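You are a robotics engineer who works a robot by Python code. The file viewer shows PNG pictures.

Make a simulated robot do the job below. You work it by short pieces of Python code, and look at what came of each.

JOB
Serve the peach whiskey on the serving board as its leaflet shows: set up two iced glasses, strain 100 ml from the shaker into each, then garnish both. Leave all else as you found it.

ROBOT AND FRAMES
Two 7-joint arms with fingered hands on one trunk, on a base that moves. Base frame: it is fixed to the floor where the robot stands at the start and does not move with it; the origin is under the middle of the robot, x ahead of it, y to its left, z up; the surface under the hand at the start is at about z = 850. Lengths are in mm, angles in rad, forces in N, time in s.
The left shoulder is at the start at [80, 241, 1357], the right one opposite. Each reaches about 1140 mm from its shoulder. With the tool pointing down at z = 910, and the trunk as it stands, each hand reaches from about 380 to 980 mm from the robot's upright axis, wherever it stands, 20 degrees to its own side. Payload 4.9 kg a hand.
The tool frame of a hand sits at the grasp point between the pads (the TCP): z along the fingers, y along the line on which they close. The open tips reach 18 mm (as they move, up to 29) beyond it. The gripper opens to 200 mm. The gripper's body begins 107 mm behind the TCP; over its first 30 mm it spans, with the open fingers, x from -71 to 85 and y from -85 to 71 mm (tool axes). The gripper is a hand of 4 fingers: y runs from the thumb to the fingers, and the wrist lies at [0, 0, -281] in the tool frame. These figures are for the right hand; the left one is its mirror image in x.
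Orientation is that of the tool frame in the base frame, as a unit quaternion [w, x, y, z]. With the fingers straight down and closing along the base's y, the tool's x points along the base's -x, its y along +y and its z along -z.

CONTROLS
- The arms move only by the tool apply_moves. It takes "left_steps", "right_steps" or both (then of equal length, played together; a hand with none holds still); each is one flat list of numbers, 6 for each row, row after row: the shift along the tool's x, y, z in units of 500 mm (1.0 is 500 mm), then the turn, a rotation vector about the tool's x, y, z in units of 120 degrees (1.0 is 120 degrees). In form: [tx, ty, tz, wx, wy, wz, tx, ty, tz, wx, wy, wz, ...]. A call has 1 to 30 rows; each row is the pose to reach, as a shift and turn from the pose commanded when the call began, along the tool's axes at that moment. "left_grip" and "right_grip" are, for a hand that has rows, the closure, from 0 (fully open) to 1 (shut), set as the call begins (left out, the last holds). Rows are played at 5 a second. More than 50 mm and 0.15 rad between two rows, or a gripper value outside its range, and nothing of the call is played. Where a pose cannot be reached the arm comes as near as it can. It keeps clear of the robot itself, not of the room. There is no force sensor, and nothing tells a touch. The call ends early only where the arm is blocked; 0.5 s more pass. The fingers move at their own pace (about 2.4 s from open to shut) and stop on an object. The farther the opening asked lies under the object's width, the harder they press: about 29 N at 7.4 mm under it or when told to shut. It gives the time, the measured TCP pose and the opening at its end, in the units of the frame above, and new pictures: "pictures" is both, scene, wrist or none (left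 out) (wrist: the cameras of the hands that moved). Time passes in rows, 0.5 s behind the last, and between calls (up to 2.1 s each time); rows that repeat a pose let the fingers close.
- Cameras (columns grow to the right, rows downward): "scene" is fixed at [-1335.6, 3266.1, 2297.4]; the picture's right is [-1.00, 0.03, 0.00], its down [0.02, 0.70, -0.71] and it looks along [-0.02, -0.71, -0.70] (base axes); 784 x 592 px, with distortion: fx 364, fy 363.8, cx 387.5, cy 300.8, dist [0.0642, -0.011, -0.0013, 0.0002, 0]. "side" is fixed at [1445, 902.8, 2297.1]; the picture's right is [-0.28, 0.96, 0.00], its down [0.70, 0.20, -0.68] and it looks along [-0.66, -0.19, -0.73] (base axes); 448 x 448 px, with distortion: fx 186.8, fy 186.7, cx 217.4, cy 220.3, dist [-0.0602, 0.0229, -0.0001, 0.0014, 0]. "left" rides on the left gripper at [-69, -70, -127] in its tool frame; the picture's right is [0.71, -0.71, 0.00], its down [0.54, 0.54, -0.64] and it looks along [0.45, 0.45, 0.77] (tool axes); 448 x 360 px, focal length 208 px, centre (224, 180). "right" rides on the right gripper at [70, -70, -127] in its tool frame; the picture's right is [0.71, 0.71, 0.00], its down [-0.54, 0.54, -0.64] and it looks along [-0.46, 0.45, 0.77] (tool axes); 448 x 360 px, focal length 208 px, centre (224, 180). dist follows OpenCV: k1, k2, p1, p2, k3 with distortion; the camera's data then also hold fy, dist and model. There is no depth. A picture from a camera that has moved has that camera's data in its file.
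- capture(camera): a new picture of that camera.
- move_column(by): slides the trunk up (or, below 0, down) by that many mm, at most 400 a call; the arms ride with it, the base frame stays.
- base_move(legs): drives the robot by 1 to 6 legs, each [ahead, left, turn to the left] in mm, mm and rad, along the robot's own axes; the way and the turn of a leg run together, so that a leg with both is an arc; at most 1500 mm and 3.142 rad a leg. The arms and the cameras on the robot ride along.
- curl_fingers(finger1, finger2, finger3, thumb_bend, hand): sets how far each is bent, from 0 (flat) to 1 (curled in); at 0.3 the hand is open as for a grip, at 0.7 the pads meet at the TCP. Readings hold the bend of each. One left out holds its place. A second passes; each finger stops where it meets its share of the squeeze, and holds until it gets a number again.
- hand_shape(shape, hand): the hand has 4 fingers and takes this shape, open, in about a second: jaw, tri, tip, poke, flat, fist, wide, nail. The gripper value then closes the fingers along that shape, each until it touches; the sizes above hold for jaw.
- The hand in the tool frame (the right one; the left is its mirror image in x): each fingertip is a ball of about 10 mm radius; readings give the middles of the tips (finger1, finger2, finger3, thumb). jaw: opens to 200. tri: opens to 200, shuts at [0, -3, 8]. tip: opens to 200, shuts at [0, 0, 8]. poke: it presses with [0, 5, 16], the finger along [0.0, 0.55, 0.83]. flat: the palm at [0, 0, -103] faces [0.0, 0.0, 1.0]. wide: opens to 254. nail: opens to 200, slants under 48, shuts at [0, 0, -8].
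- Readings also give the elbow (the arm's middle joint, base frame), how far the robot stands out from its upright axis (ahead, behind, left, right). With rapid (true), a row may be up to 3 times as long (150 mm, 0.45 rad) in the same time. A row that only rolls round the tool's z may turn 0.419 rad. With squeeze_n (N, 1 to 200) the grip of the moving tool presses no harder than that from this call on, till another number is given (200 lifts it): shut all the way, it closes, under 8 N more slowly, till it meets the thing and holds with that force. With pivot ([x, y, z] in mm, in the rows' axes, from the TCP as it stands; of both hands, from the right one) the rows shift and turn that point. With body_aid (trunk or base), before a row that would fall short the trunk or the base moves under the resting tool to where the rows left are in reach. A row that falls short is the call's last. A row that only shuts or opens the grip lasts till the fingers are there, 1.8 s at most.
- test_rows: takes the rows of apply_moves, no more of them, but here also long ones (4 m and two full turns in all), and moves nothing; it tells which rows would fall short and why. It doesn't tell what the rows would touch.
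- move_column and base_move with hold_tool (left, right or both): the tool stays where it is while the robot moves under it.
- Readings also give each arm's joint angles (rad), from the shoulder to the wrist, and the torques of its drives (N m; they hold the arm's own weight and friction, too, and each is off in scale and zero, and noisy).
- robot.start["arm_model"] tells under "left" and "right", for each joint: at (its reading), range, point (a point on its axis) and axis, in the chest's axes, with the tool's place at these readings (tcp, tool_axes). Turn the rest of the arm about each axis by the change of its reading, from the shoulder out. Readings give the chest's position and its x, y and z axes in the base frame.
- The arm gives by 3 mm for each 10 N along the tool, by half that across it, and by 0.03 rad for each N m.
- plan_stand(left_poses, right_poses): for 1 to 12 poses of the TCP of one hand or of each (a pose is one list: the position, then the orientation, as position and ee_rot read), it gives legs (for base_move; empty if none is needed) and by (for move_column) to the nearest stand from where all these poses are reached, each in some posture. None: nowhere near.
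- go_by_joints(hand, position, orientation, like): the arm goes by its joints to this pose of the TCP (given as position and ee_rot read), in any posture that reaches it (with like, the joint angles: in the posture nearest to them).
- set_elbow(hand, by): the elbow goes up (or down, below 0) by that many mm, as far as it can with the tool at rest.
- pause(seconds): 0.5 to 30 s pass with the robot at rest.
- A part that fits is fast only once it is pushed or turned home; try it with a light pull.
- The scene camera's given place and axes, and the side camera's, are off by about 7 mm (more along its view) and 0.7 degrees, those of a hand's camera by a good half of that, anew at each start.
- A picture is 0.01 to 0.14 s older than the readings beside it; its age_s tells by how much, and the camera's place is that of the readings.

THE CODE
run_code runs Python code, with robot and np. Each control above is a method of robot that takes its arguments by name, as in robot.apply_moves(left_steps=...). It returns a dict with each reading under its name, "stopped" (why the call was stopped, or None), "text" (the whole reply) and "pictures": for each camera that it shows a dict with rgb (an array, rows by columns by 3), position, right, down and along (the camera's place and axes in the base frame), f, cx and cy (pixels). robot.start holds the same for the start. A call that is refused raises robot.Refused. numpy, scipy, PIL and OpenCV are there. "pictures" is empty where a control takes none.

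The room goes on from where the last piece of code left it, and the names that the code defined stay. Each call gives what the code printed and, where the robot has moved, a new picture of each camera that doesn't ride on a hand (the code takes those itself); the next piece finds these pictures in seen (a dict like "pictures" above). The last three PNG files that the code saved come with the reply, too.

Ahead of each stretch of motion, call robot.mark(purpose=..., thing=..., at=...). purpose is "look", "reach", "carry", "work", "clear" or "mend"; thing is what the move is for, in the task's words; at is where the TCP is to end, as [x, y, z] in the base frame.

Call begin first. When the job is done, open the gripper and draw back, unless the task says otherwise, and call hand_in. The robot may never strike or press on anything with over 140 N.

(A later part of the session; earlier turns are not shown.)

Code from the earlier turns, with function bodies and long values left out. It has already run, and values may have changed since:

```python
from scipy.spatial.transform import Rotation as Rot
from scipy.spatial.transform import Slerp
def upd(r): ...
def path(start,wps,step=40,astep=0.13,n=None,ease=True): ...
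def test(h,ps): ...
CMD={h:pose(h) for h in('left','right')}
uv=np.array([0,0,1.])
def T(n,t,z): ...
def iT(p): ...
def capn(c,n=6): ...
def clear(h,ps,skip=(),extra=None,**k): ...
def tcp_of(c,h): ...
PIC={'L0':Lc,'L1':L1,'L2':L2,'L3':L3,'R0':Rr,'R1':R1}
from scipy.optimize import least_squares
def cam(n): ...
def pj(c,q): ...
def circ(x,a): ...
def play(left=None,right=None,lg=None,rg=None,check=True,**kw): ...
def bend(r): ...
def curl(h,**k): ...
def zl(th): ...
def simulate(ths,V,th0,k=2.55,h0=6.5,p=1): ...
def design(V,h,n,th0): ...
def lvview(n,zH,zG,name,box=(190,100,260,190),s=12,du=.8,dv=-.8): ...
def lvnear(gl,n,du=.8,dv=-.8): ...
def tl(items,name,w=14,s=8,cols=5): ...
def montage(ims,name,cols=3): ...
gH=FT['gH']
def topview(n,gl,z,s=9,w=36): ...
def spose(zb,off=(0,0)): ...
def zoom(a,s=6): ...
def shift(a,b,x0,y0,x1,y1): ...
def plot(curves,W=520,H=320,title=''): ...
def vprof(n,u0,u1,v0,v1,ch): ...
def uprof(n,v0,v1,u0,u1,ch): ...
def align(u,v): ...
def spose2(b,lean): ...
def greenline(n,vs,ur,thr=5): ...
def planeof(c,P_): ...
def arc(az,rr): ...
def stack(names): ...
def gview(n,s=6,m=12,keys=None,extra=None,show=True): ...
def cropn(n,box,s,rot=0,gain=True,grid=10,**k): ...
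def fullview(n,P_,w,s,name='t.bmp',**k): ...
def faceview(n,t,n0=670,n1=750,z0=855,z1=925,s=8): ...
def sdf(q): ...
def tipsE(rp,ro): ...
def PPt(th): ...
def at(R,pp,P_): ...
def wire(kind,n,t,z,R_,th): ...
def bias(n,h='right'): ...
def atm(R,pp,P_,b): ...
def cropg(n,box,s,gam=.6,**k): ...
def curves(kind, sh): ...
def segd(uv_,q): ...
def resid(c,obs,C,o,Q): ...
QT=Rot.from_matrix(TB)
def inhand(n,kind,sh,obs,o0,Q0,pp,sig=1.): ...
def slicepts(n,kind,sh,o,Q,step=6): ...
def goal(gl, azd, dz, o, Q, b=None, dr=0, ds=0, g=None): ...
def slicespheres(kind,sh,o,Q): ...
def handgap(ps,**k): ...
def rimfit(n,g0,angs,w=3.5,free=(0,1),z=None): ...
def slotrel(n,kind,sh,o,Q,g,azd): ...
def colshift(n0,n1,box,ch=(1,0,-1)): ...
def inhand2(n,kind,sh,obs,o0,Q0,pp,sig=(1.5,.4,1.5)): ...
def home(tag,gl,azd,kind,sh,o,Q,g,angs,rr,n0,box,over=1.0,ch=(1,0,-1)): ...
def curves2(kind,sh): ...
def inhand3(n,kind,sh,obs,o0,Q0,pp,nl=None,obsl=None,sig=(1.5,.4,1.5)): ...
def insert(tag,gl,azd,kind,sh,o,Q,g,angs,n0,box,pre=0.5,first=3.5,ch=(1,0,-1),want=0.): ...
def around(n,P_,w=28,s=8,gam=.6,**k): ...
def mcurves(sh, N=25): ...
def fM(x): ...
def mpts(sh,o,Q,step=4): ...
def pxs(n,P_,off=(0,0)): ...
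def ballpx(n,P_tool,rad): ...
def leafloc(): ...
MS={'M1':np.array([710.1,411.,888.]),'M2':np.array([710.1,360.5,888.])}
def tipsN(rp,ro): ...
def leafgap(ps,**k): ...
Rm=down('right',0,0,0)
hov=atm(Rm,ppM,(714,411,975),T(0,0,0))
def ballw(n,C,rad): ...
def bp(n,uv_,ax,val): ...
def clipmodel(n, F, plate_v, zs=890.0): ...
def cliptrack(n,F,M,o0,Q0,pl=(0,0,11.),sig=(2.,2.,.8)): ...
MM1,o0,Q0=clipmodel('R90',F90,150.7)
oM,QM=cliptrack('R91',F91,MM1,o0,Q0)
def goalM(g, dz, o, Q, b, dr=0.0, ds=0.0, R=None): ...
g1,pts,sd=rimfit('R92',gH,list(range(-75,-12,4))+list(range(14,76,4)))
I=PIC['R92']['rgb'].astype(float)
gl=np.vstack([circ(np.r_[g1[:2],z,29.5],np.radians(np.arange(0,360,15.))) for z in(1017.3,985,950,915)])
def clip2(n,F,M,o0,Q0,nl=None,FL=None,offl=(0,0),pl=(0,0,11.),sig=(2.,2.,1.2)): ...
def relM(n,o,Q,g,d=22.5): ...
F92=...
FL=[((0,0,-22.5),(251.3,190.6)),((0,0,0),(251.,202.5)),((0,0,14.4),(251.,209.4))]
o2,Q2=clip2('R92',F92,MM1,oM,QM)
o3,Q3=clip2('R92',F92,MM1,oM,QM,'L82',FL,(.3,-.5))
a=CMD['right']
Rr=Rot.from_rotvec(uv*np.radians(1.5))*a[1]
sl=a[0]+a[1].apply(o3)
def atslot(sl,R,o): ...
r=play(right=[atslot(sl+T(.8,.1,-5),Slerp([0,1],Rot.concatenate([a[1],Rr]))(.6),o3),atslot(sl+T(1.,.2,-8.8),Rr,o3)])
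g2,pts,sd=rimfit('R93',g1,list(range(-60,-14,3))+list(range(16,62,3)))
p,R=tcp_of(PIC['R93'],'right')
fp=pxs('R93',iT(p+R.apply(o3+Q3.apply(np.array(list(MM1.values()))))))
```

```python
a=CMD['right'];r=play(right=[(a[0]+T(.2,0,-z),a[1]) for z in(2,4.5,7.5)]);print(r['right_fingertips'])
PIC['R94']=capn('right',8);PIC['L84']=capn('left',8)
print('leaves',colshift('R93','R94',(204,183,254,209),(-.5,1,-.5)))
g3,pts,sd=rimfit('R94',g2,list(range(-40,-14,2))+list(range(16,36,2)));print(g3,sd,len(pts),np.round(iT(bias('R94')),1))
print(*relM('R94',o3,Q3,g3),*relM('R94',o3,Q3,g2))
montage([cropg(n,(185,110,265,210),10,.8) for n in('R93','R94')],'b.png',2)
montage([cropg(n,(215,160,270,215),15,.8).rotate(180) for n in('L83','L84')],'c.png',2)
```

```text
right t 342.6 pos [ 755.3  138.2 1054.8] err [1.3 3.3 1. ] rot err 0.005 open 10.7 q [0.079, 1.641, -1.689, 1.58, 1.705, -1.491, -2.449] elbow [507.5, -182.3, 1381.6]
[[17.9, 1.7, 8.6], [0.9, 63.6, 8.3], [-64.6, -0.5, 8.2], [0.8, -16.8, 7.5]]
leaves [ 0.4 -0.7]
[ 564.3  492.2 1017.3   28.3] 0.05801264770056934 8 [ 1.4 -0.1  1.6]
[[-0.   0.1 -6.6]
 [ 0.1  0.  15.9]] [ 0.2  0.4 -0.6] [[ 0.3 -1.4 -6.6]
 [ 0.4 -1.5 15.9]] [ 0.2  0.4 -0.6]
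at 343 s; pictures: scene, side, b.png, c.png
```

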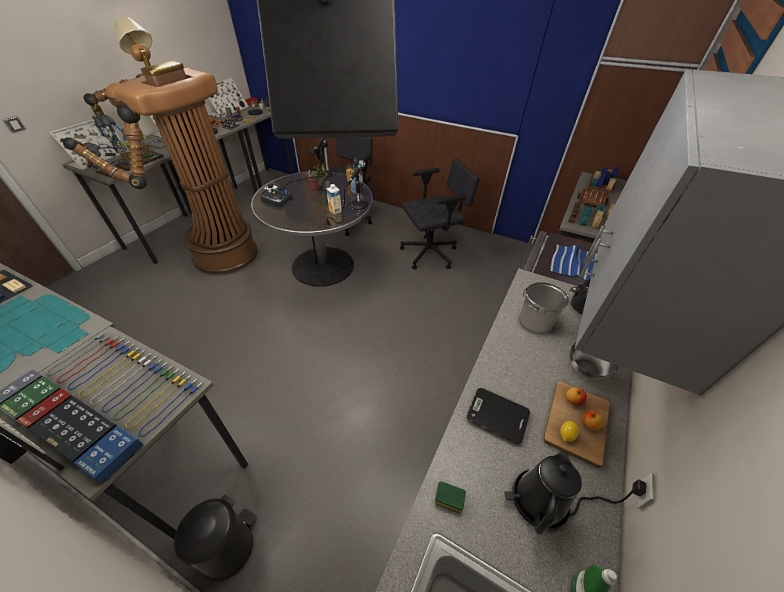

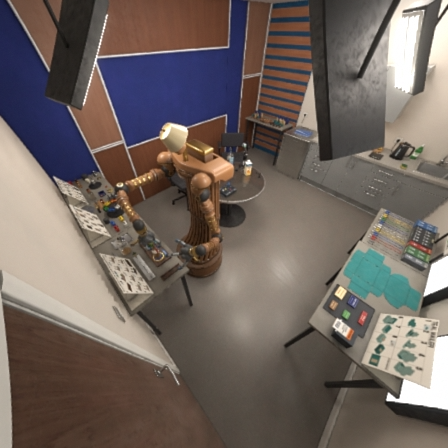

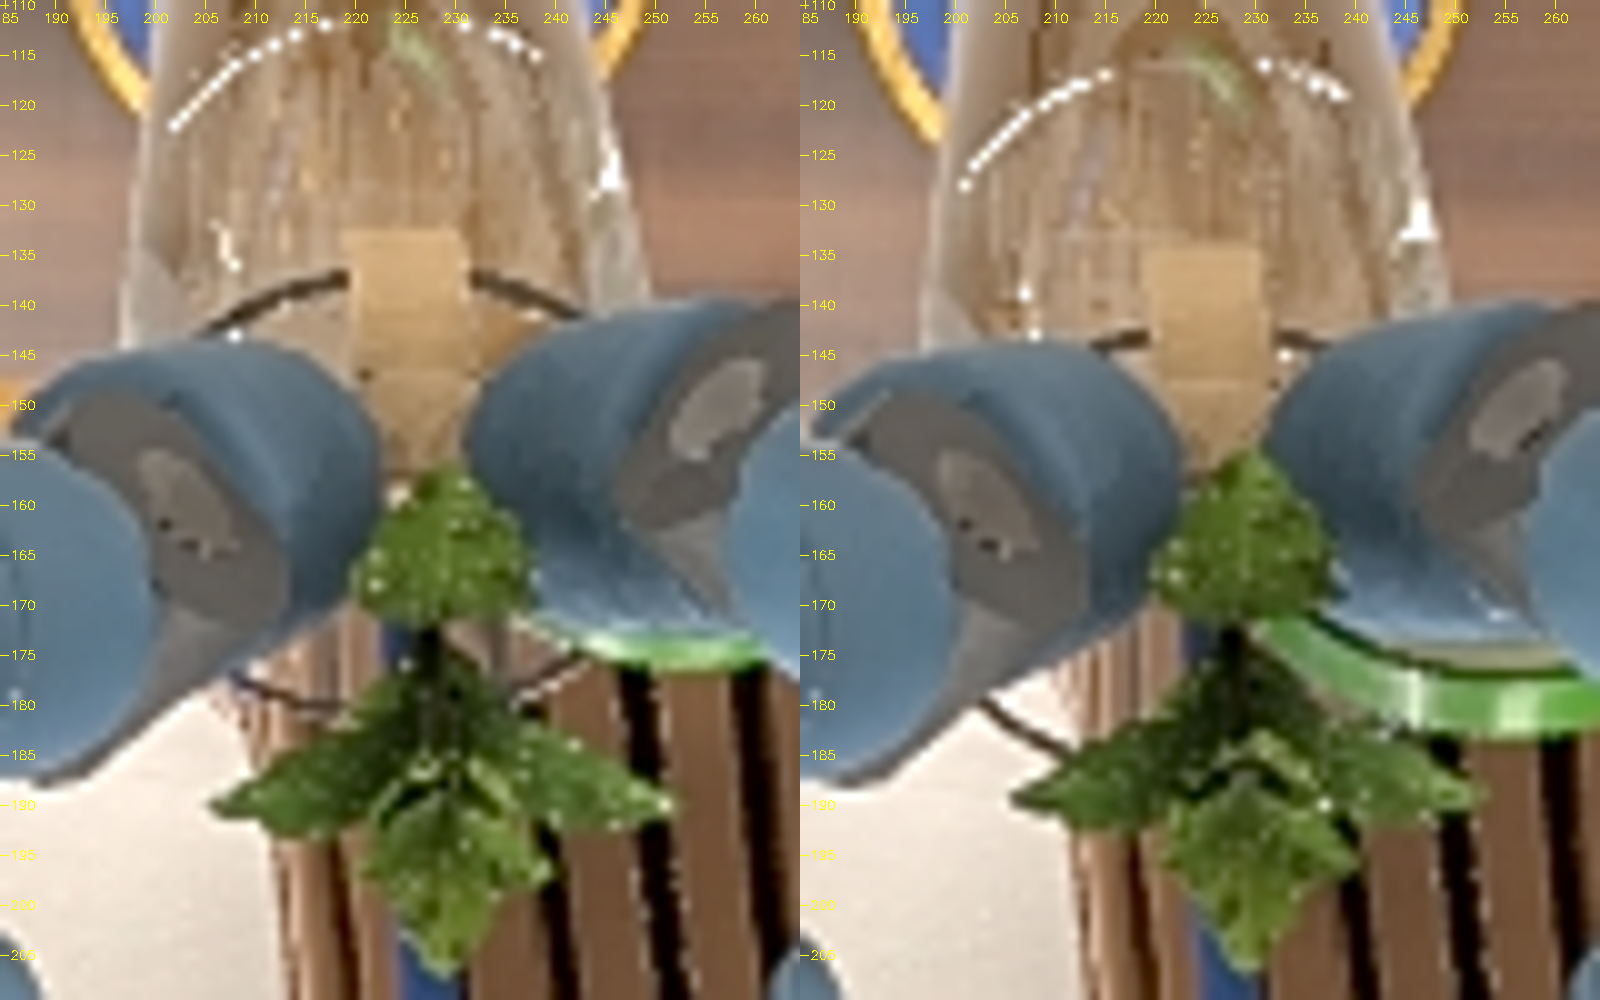

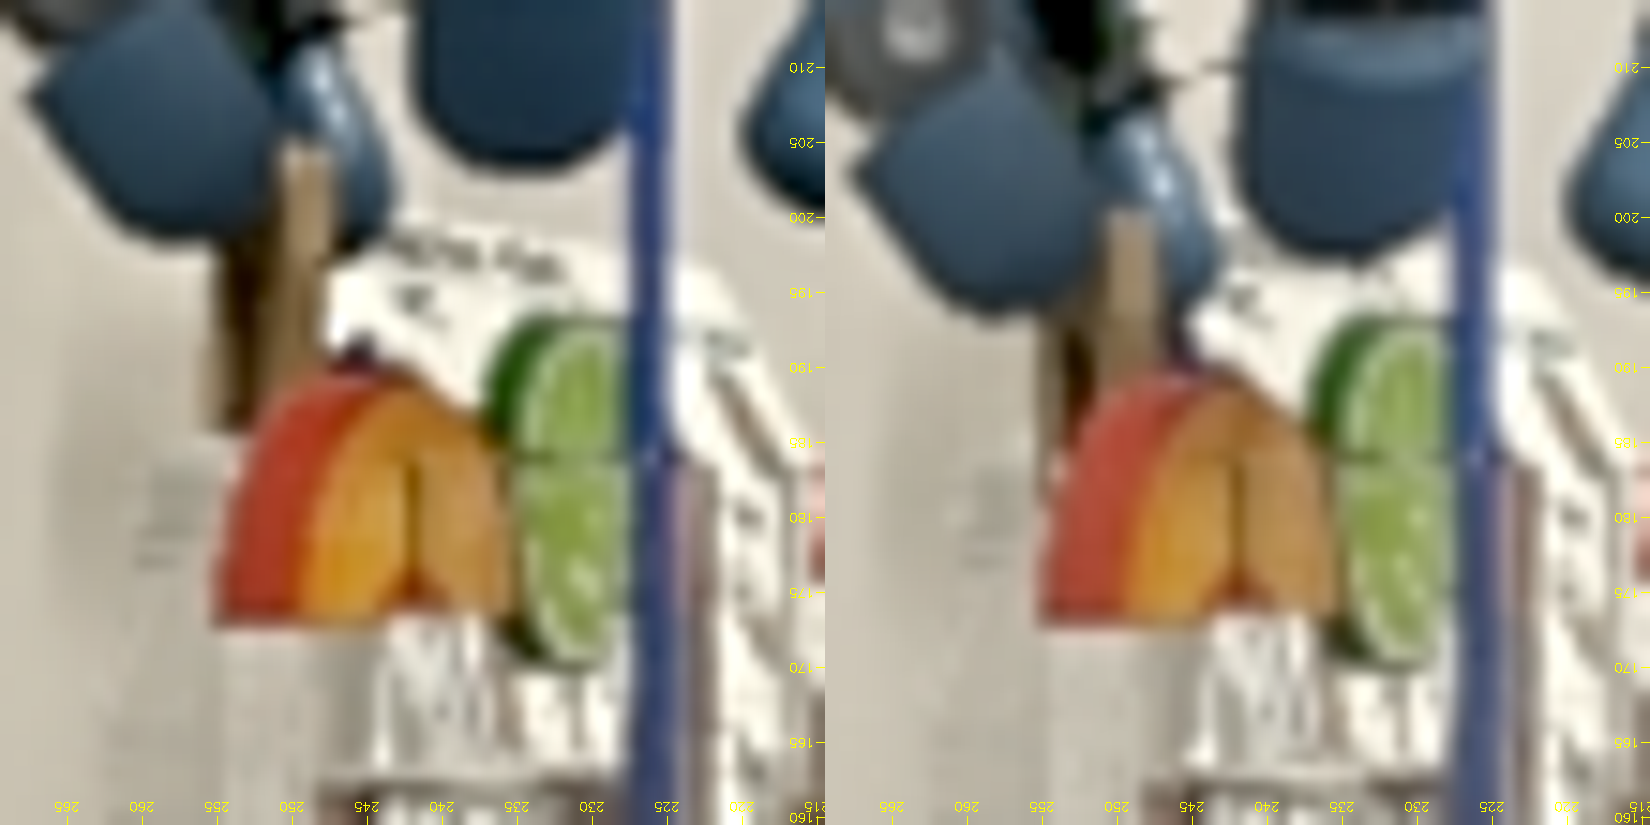

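```python
a=CMD['right'];r=play(right=[(a[0]+T(dn_,0,-z),a[1]) for dn_,z in((-.7,2),(-1.4,6),(-1.7,10.5),(-1.7,14),(-1.7,16.3))]);print(r['right_fingertips'])
PIC['R95']=capn('right',8);PIC['L85']=capn('left',8)
print('leaves',colshift('R94','R95',(204,183,254,209),(-.5,1,-.5)),np.round(iT(bias('R95')),1))
print(*relM('R95',o3,Q3,g2))
montage([cropg(n,(175,110,275,210),8,.8) for n in('R94','R95')],'b.png',2)
montage([cropg(n,(215,160,270,215),15,.8).rotate(180) for n in('L84','L85')],'c.png',2)
print('glass shift in left view',colshift('L82','L85',(232,170,250,183),(1,0,-1)),colshift('L82','L85',(215,105,260,155),(1,0,-1)))
```

```text
right t 344.1 pos [ 753.8  137.2 1039.4] err [1.3 1.4 1.9] rot err 0.006 open 10.7 q [0.079, 1.62, -1.702, 1.583, 1.684, -1.478, -2.445] elbow [504.8, -180.9, 1374.4]
[[17.9, 1.7, 8.6], [0.9, 63.6, 8.3], [-64.6, -0.5, 8.2], [0.8, -16.8, 7.5]]
leaves [-0.4  1.1] [ 2.5 -1.9  0.6]
[[ -2.7   0.3 -21.9]
 [ -2.5   0.3   0.6]] [ 0.1  0.6 -0.6]
glass shift in left view [0.1 0. ] [0.1 0.1]
at 344 s; pictures: scene, side, b.png, c.png
```

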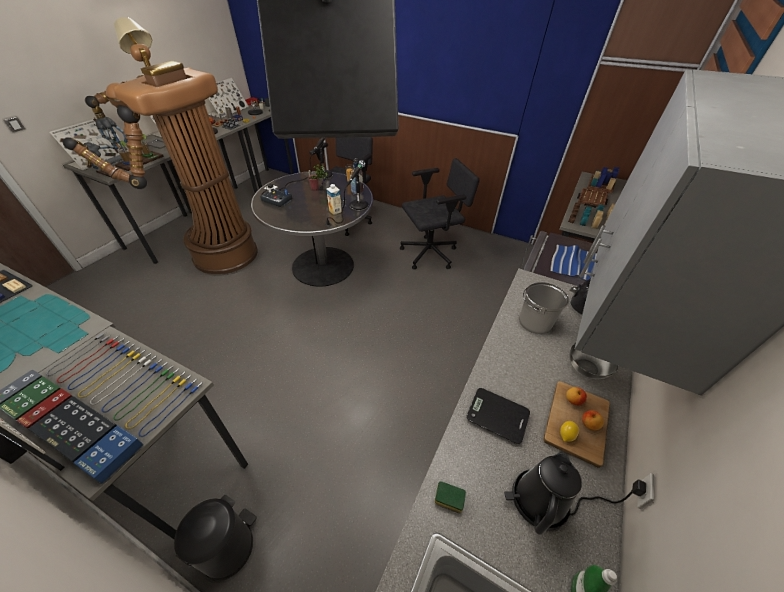

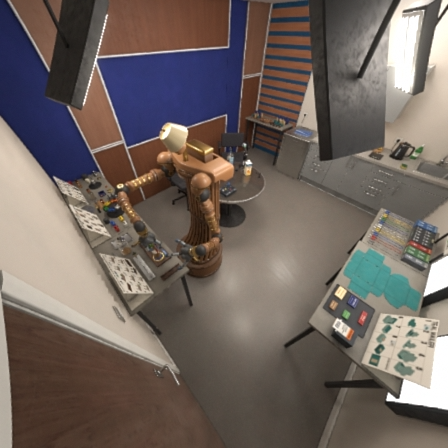

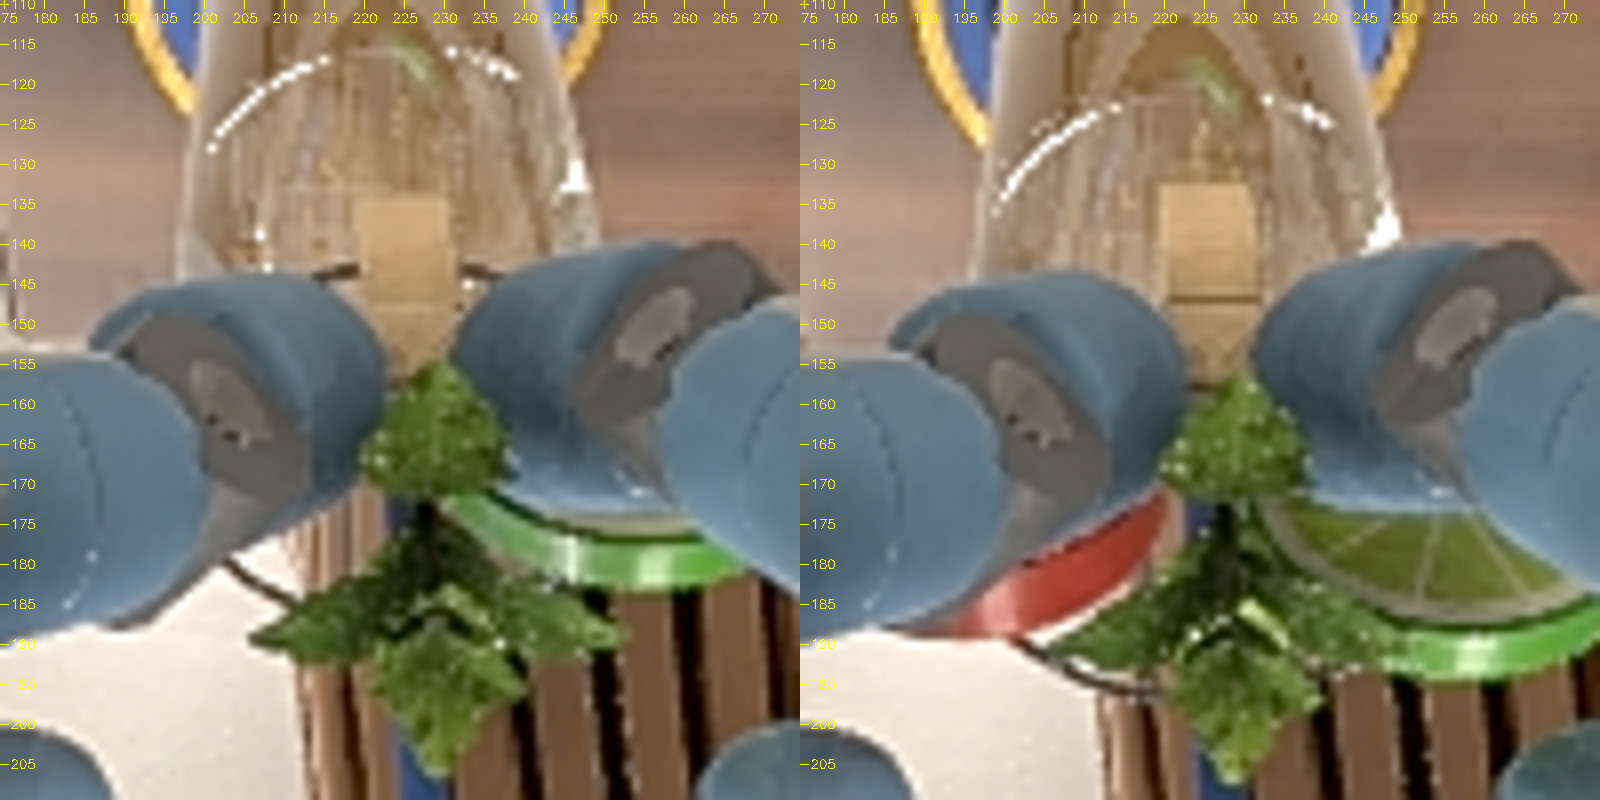

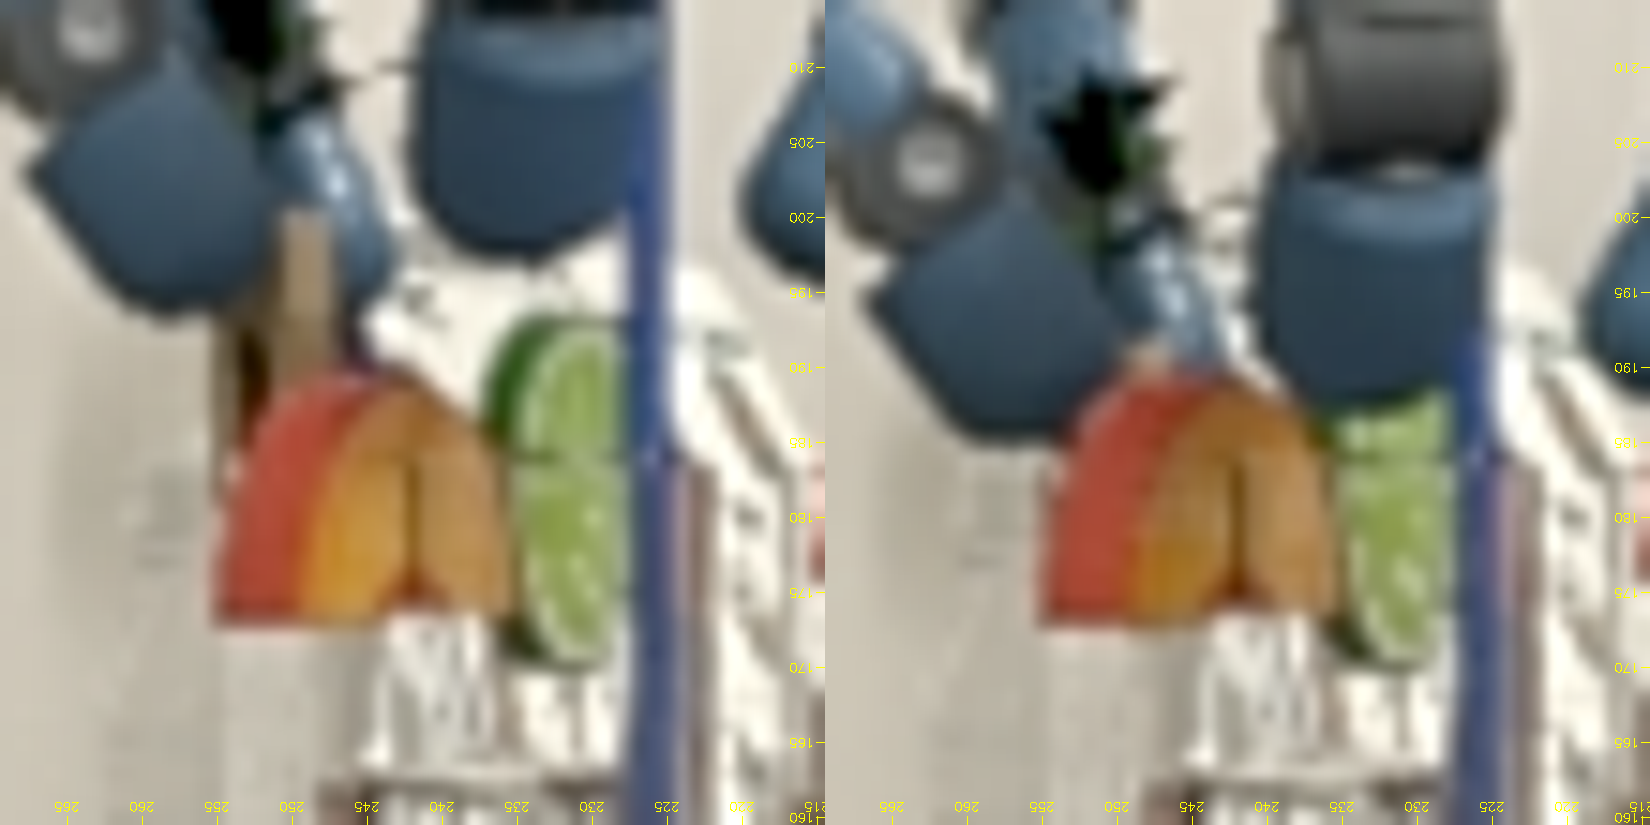

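```python
robot.mark(purpose='clear',thing='mint sprig on the host glass',at=np.round(CMD['right'][0]+T(5,0,70)).tolist())
r=curl('right',finger1=bend(35),thumb_bend=bend(35))
for i in range(3):
    ft=np.array(r['right_fingertips'])
    if ft[0,0]>30 and ft[3,1]<-30: break
    r=upd(robot.pause(seconds=.5));print(r['time'],r['right_fingertips'][0],r['right_fingertips'][3],r['right_bend'])
PIC['R96']=capn('right',8);PIC['L86']=capn('left',8)
montage([cropg(n,(175,110,275,210),8,.8) for n in('R95','R96')],'b.png',2)
montage([cropg(n,(215,160,270,215),15,.8).rotate(180) for n in('L85','L86')],'c.png',2)
print('glass shift in left view',colshift('L82','L86',(232,170,250,183),(1,0,-1)))
```

```text
345.3 None [0.64, 0.48, 0.48, 0.62] [[24.5, 0.1, 9.9], [0.9, 63.6, 8.3], [-64.6, -0.5, 8.2], [0.7, -27.2, 6.3]]
345.8 [26.2, 0.3, 8.5] [0.4, -34.3, 7.8] [0.63, 0.48, 0.48, 0.6]
346.3 [30.5, 0.6, 9.5] [0.5, -35.1, 7.9] [0.62, 0.48, 0.48, 0.6]
glass shift in left view [ 0.1 -0.1]
at 346 s; pictures: scene, side, b.png, c.png
```

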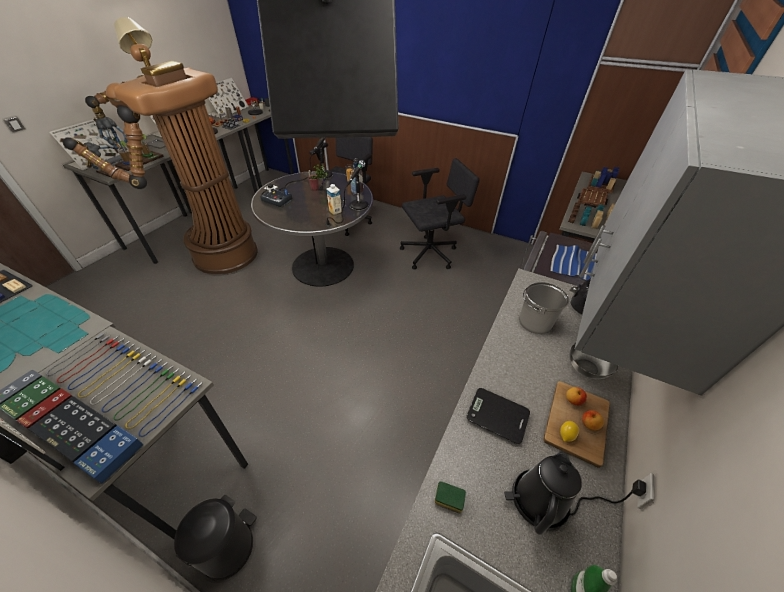

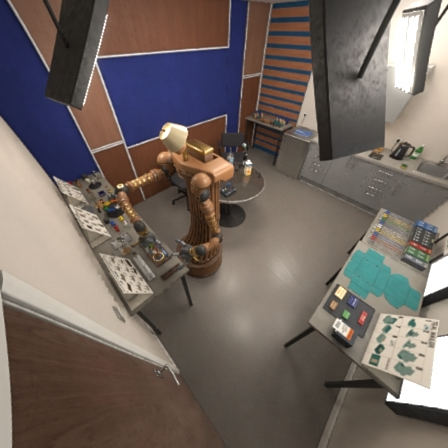

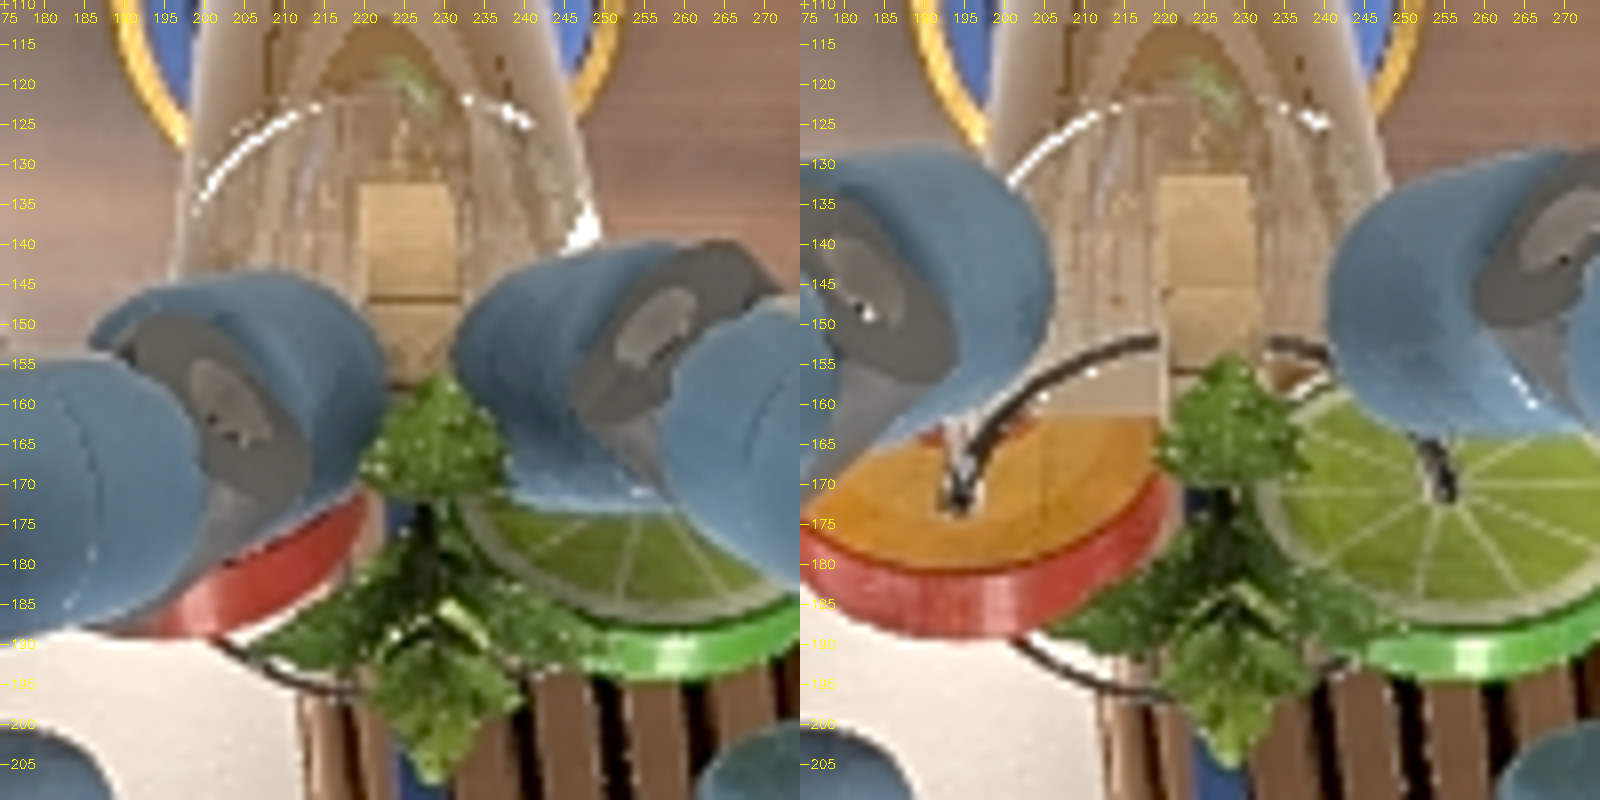

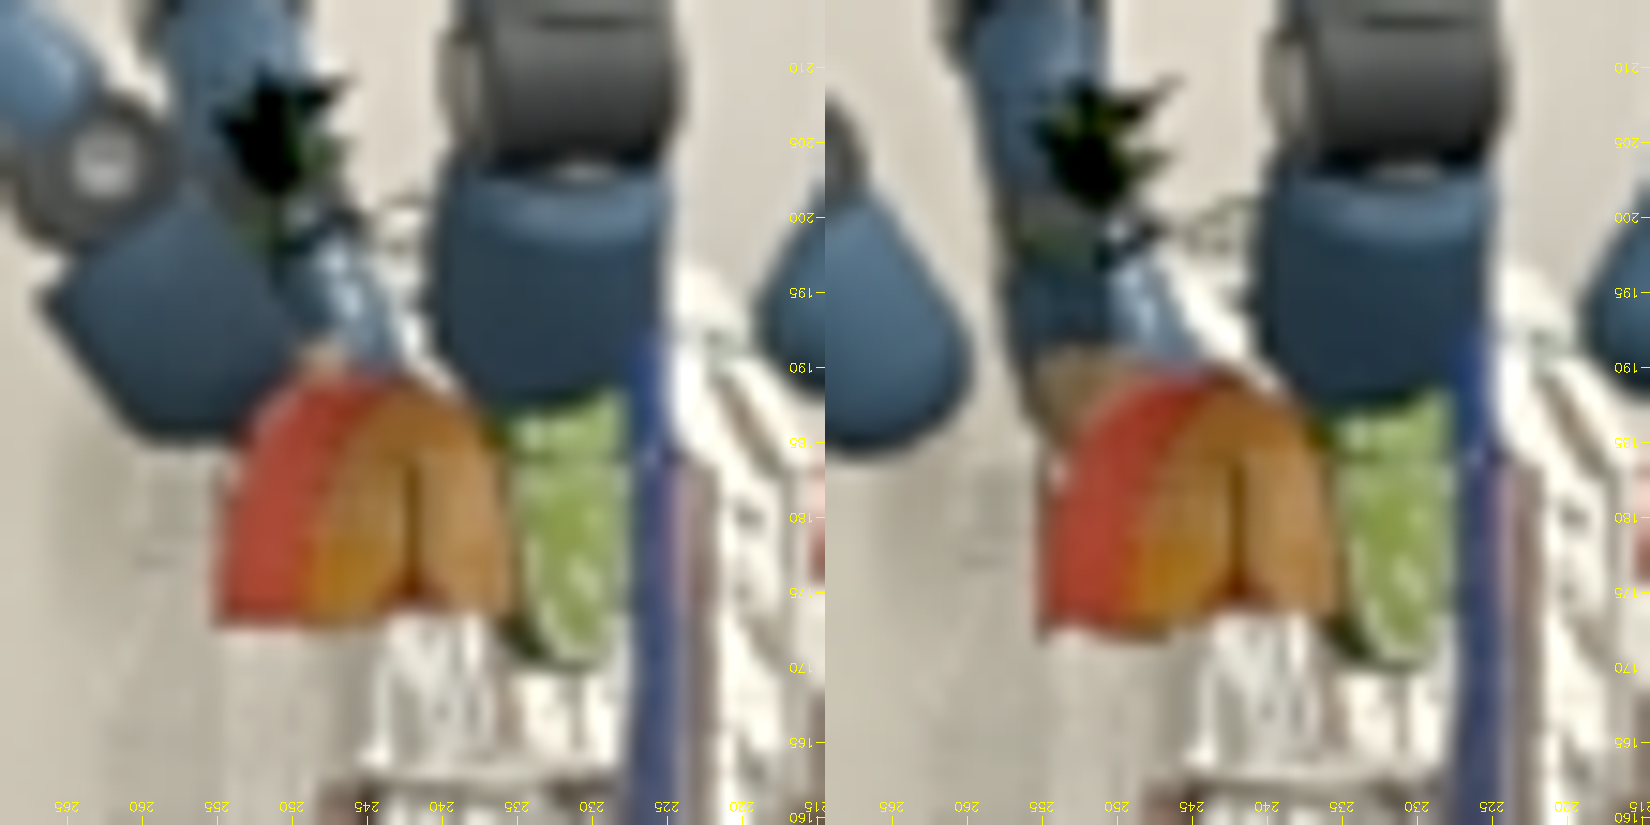

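```python
F96={'b1':(219.3,131.3),'b2':(230.7,131.3),'j1':(219.8,145.6),'j2':(232.2,145.6),'n':(228.3,153.3),'u':(228.2,205.7)}
g4,pts,sd=rimfit('R96',g2,list(range(-32,-14,2))+list(range(16,66,3)));print(g4,sd,len(pts))
o4,Q4=clip2('R96',F96,MM1,o3,Q3,sig=(2,2,.01));print(*relM('R96',o4,Q4,g4))
gr1=hov[0]+T(-3.1,-4.2,-75.2)+T(-.9,.4,1.6);gr2=gr1+T(.5,-50,0)
MS['MH']=np.array([gH[0]+27,gH[1],1017.3]);MS['M2']=np.array([710.1,360.,889.])
a=CMD['right'];print(iT(a[0]).round(1),iT(gr2).round(1));S=Slerp([0,1],Rot.concatenate([a[1],Rm]))
ps=[(a[0]+T(*d),a[1]) for d in((2,0,4),(4.5,0,16))]
ps+=path(ps[-1],[(a[0]+T(8,0,48),a[1]),(a[0]+T(24,-10,74),S(.2)),(T(660,430,1110),S(.6)),(T(700,372,1045),S(.95)),(gr2+T(6,0,68),Rm),(gr2+T(6,0,25),Rm),(gr2+T(3,0,0),Rm)],step=36)
tp=tipsN(34,64.5);print(len(ps),test('right',ps));print(clear('right',ps,tips=tp),leafgap(ps,tips=tp),handgap(ps,tips=tp))
for k in range(len(ps)):print(iT(ps[k][0]).round(),leafgap(ps[k:k+1],tips=tp),clear('right',ps[k:k+1],tips=tp).get('strawH'))
```

```text
[ 562.9  494.4 1017.3   28.3] 0.13052573632695308 24
shift [ 1.4  0.3 -0. ] rot [-0.5  1.   0.1] res [-0.6 -0.   0.9  0.3 -1.1 -0.2  0.7 -0.  -0.  -1.   0.3  1.7]
[[ -0.6  -0.4 -21.8]
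 [  0.   -0.3   0.7]] [-0.4  1.6 -0.5]
[ 583.8  493.8 1037.5] [698.5 357.2 910.9]
14 every row is in reach
right fingertips at the last pose, as now bent (base frame): [[794.0, -69.0, 903.0], [725.0, -57.0, 903.0], [770.0, 22.0, 903.0], [820.0, -31.0, 904.0]]
{'glassH': (13, 0), 'strawH': (31, 4), 'PH': (12, 0), 'LH': (12, 0), 'glassG': (36, 13), 'shaker': (18, 13), 'cap': (27, 13), 'neck': (42, 12), 'leaflet': (34, 13), 'plate': (10, 13), 'table': (41, 13), 'board': (32, 13), 'rack': (37, 13), 'PG': (59, 13)} {'M2': (5.7, 12), 'MH': (9.1, 1)} 93.15114967208783
[ 586.  494. 1042.] {'M2': (147.8, 0), 'MH': (15.1, 0)} (31, 0)
[ 588.  494. 1054.] {'M2': (154.5, 0), 'MH': (9.1, 0)} (31, 0)
[ 590.  494. 1074.] {'M2': (168.6, 0), 'MH': (10.5, 0)} (31, 0)
[ 602.  488. 1107.] {'M2': (185.7, 0), 'MH': (25.8, 0)} (31, 0)
[ 623.  470. 1111.] {'M2': (172.4, 0), 'MH': (23.0, 0)} (31, 0)
[ 649.  444. 1111.] {'M2': (154.6, 0), 'MH': (17.4, 0)} (47, 0)
[ 668.  419. 1107.] {'M2': (141.6, 0), 'MH': (31.9, 0)} None
[ 684.  396. 1086.] {'M2': (117.4, 0), 'MH': (42.2, 0)} None
[ 697.  377. 1056.] {'M2': (88.5, 0), 'MH': (54.1, 0)} None
[ 703.  366. 1027.] {'M2': (61.2, 0), 'MH': (63.2, 0)} None
[704. 358. 993.] {'M2': (31.7, 0), 'MH': (69.4, 0)} None
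[704. 357. 959.] {'M2': (12.6, 0), 'MH': (76.4, 0)} None
[704. 357. 926.] {'M2': (5.7, 0), 'MH': (89.4, 0)} None
[701. 357. 911.] {'M2': (12.3, 0), 'MH': (88.9, 0)} None
at 346 s; pictures: scene, side
```

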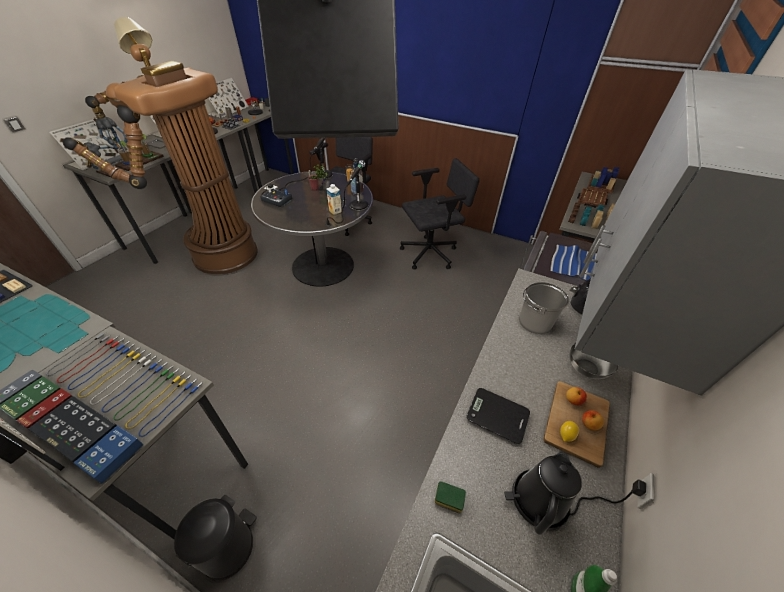

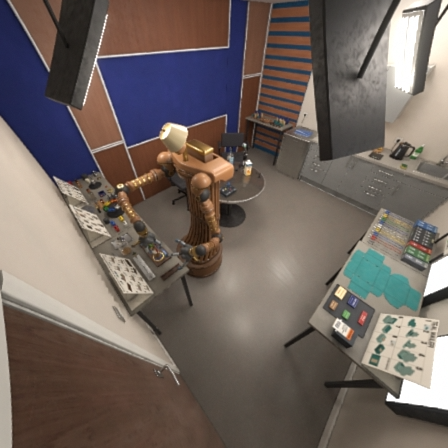

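```python
ps=ps[:2]+path(ps[1],[(a[0]+T(8,0,48),a[1]),(a[0]+T(24,-10,74),S(.2)),(T(660,430,1110),S(.6)),(T(700,372,1045),S(.95)),(gr2+T(7,.5,72),Rm),(gr2+T(7,.5,28),Rm)],step=36)
ps+=[(gr2+T(5,.5,13),Rm),(gr2+T(2,.5,4),Rm),(gr2+T(0,.5,0),Rm)]
print(len(ps),clear('right',ps,tips=tp),leafgap(ps,tips=tp))
r=play(right=ps[:4],check=False) if False else None
robot.mark(purpose='reach',thing='mint sprig for the guest glass',at=np.round(ps[-1][0]).tolist())
r=play(right=ps);print(r['right_fingertips'])
PIC['R97']=capn('right',8);PIC['L87']=capn('left',8)
p,R=tcp_of(PIC['R97'],'right');print(np.round(iT(p),1),np.round(iT(bias('R97')),1))
montage([cropg(n,(190,120,260,210),11,.8) for n in('R90','R97')],'b.png',2)
cropg('L87',(205,105,305,225),8,.8).rotate(180).save('c.png')
```

```text
16 {'glassH': (13, 0), 'strawH': (31, 4), 'PH': (12, 0), 'LH': (12, 0), 'glassG': (33, 15), 'shaker': (18, 13), 'cap': (27, 11), 'neck': (43, 13), 'leaflet': (37, 15), 'plate': (8, 15), 'board': (29, 15), 'table': (41, 15), 'rack': (37, 15), 'PG': (56, 15)} {'M2': (6.6, 13), 'MH': (9.1, 1)}
right t 350.0 pos [784.2 -37.8 912.8] err [0.4 1.7 1.9] rot err 0.002 open 34.4 q [0.297, 1.475, -1.827, 1.485, 1.492, -1.307, -2.712] elbow [444.8, -260.6, 1306.3]
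[[35.0, 0.5, 7.8], [0.9, 63.6, 8.3], [-64.6, -0.5, 8.2], [0.5, -35.1, 7.9]]
[698.2 359.2 910.6] [ 0.3 -1.5  0.3]
at 350 s; pictures: scene, side, b.png, c.png
```

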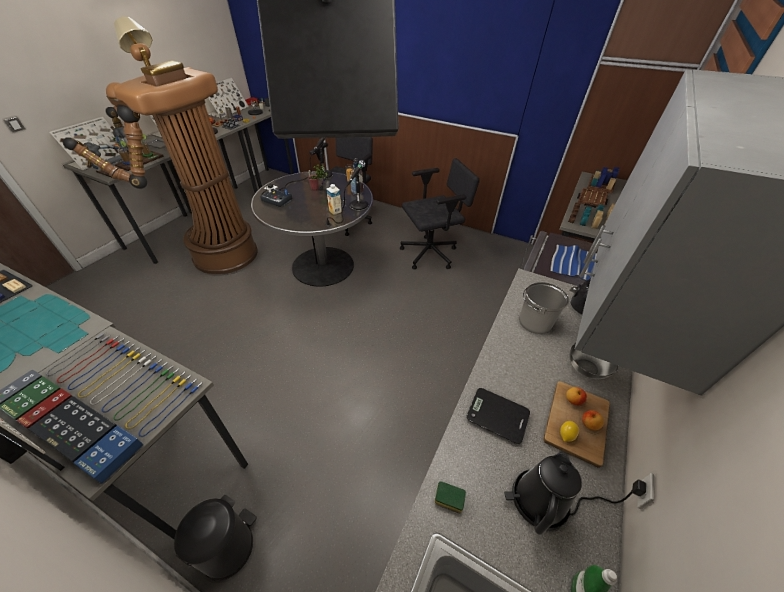

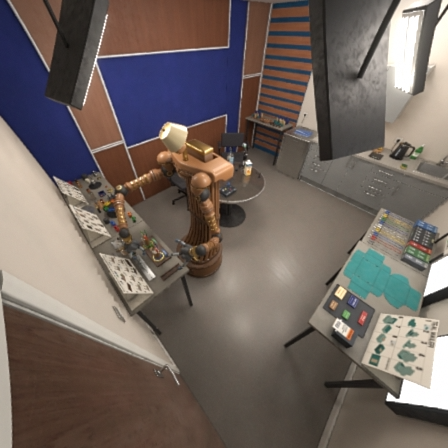

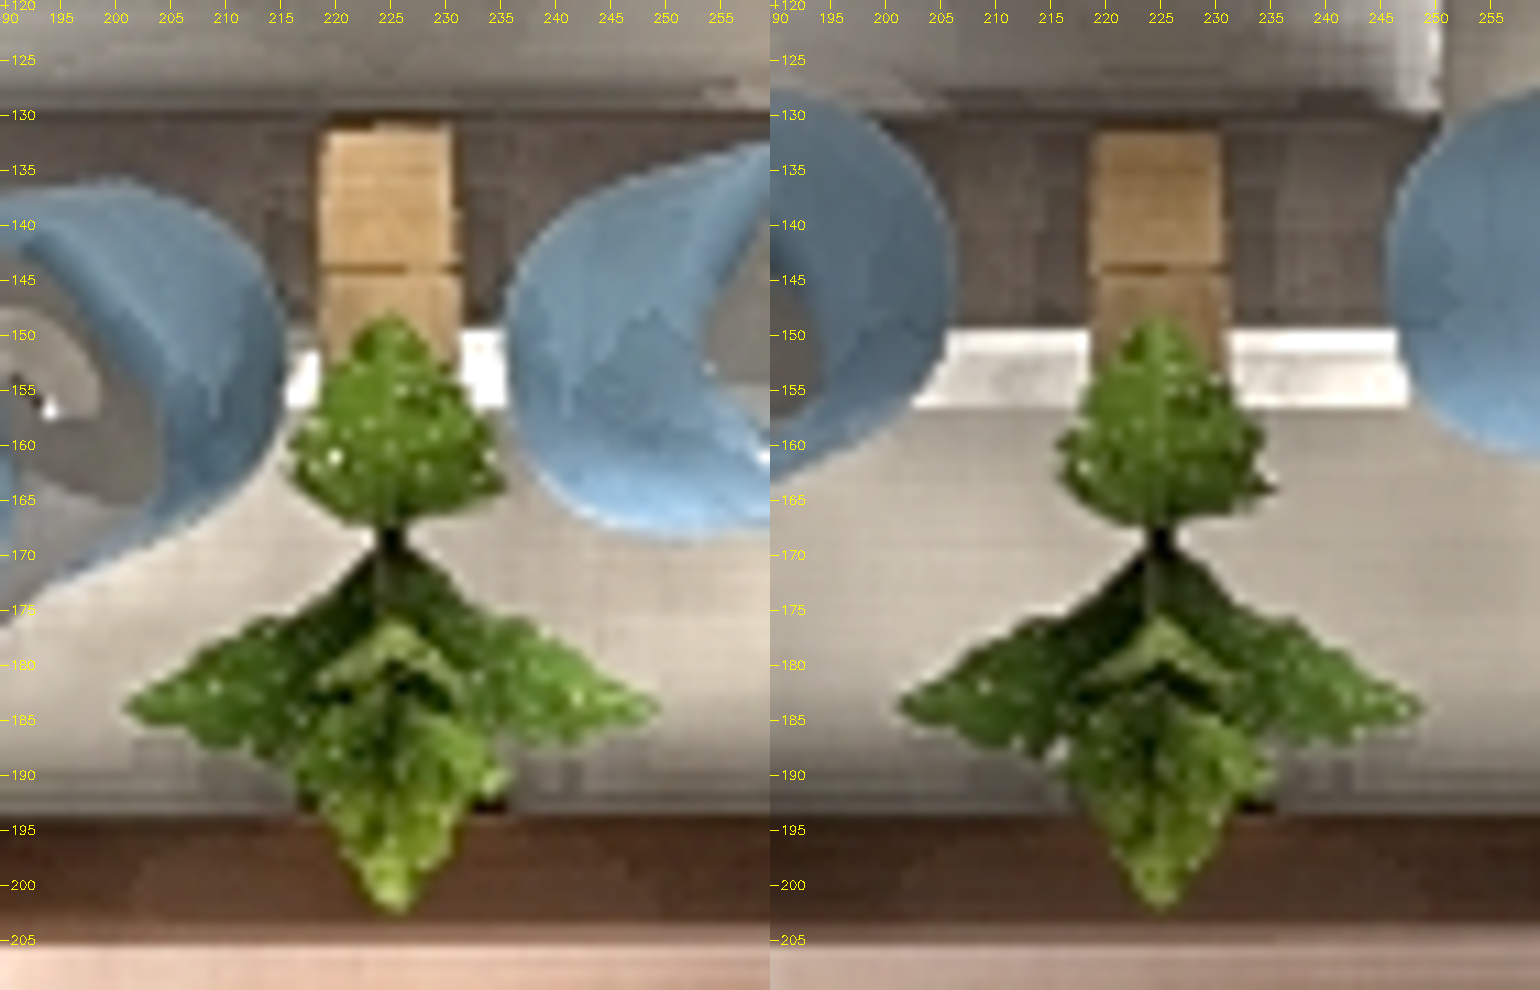

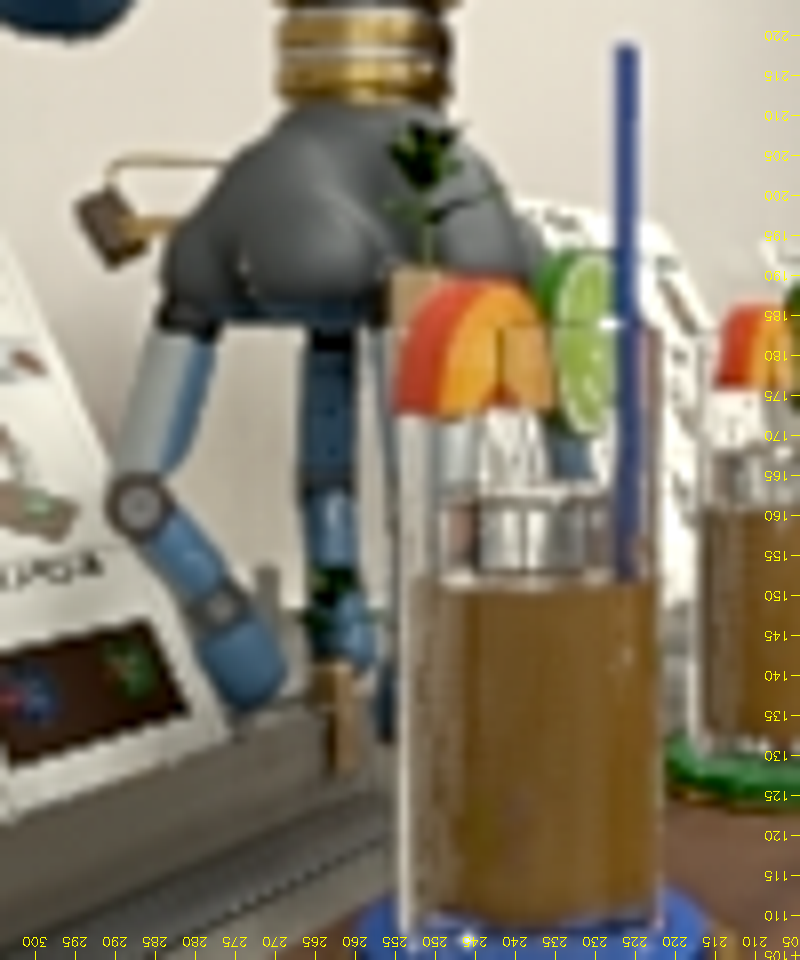

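```python
r=curl('right',finger1=bend(21),thumb_bend=bend(25))
if r['right_fingertips'][0][0]>27.5:
    r=upd(robot.pause(seconds=.5));print(r['time'],r['right_fingertips'][0],r['right_fingertips'][3])
r=curl('right',finger1=bend(13),thumb_bend=bend(17.5));r=upd(robot.pause(seconds=.6));print(r['time'],r['right_fingertips'],r['right_bend'])
PIC['R98']=capn('right',8)
montage([cropg(n,(190,120,260,210),11,.8) for n in('R91','R98')],'b.png',2)
```

```text
351.2 None [0.62, 0.48, 0.48, 0.64] [[29.4, 0.0, 8.3], [0.9, 63.6, 8.3], [-64.6, -0.5, 8.2], [-0.6, -25.0, 7.9]]
351.7 [26.5, 0.4, 8.5] [-0.6, -25.0, 7.9]
353.0 None [0.65, 0.48, 0.48, 0.67] [[21.4, 0.1, 8.9], [0.9, 63.6, 8.3], [-64.6, -0.5, 8.2], [0.2, -17.2, 8.8]]
353.6 [[20.2, 0.0, 8.8], [0.9, 63.6, 8.3], [-64.6, -0.5, 8.2], [0.2, -17.3, 8.2]] [0.65, 0.48, 0.48, 0.67]
at 354 s; pictures: scene, side, b.png
```

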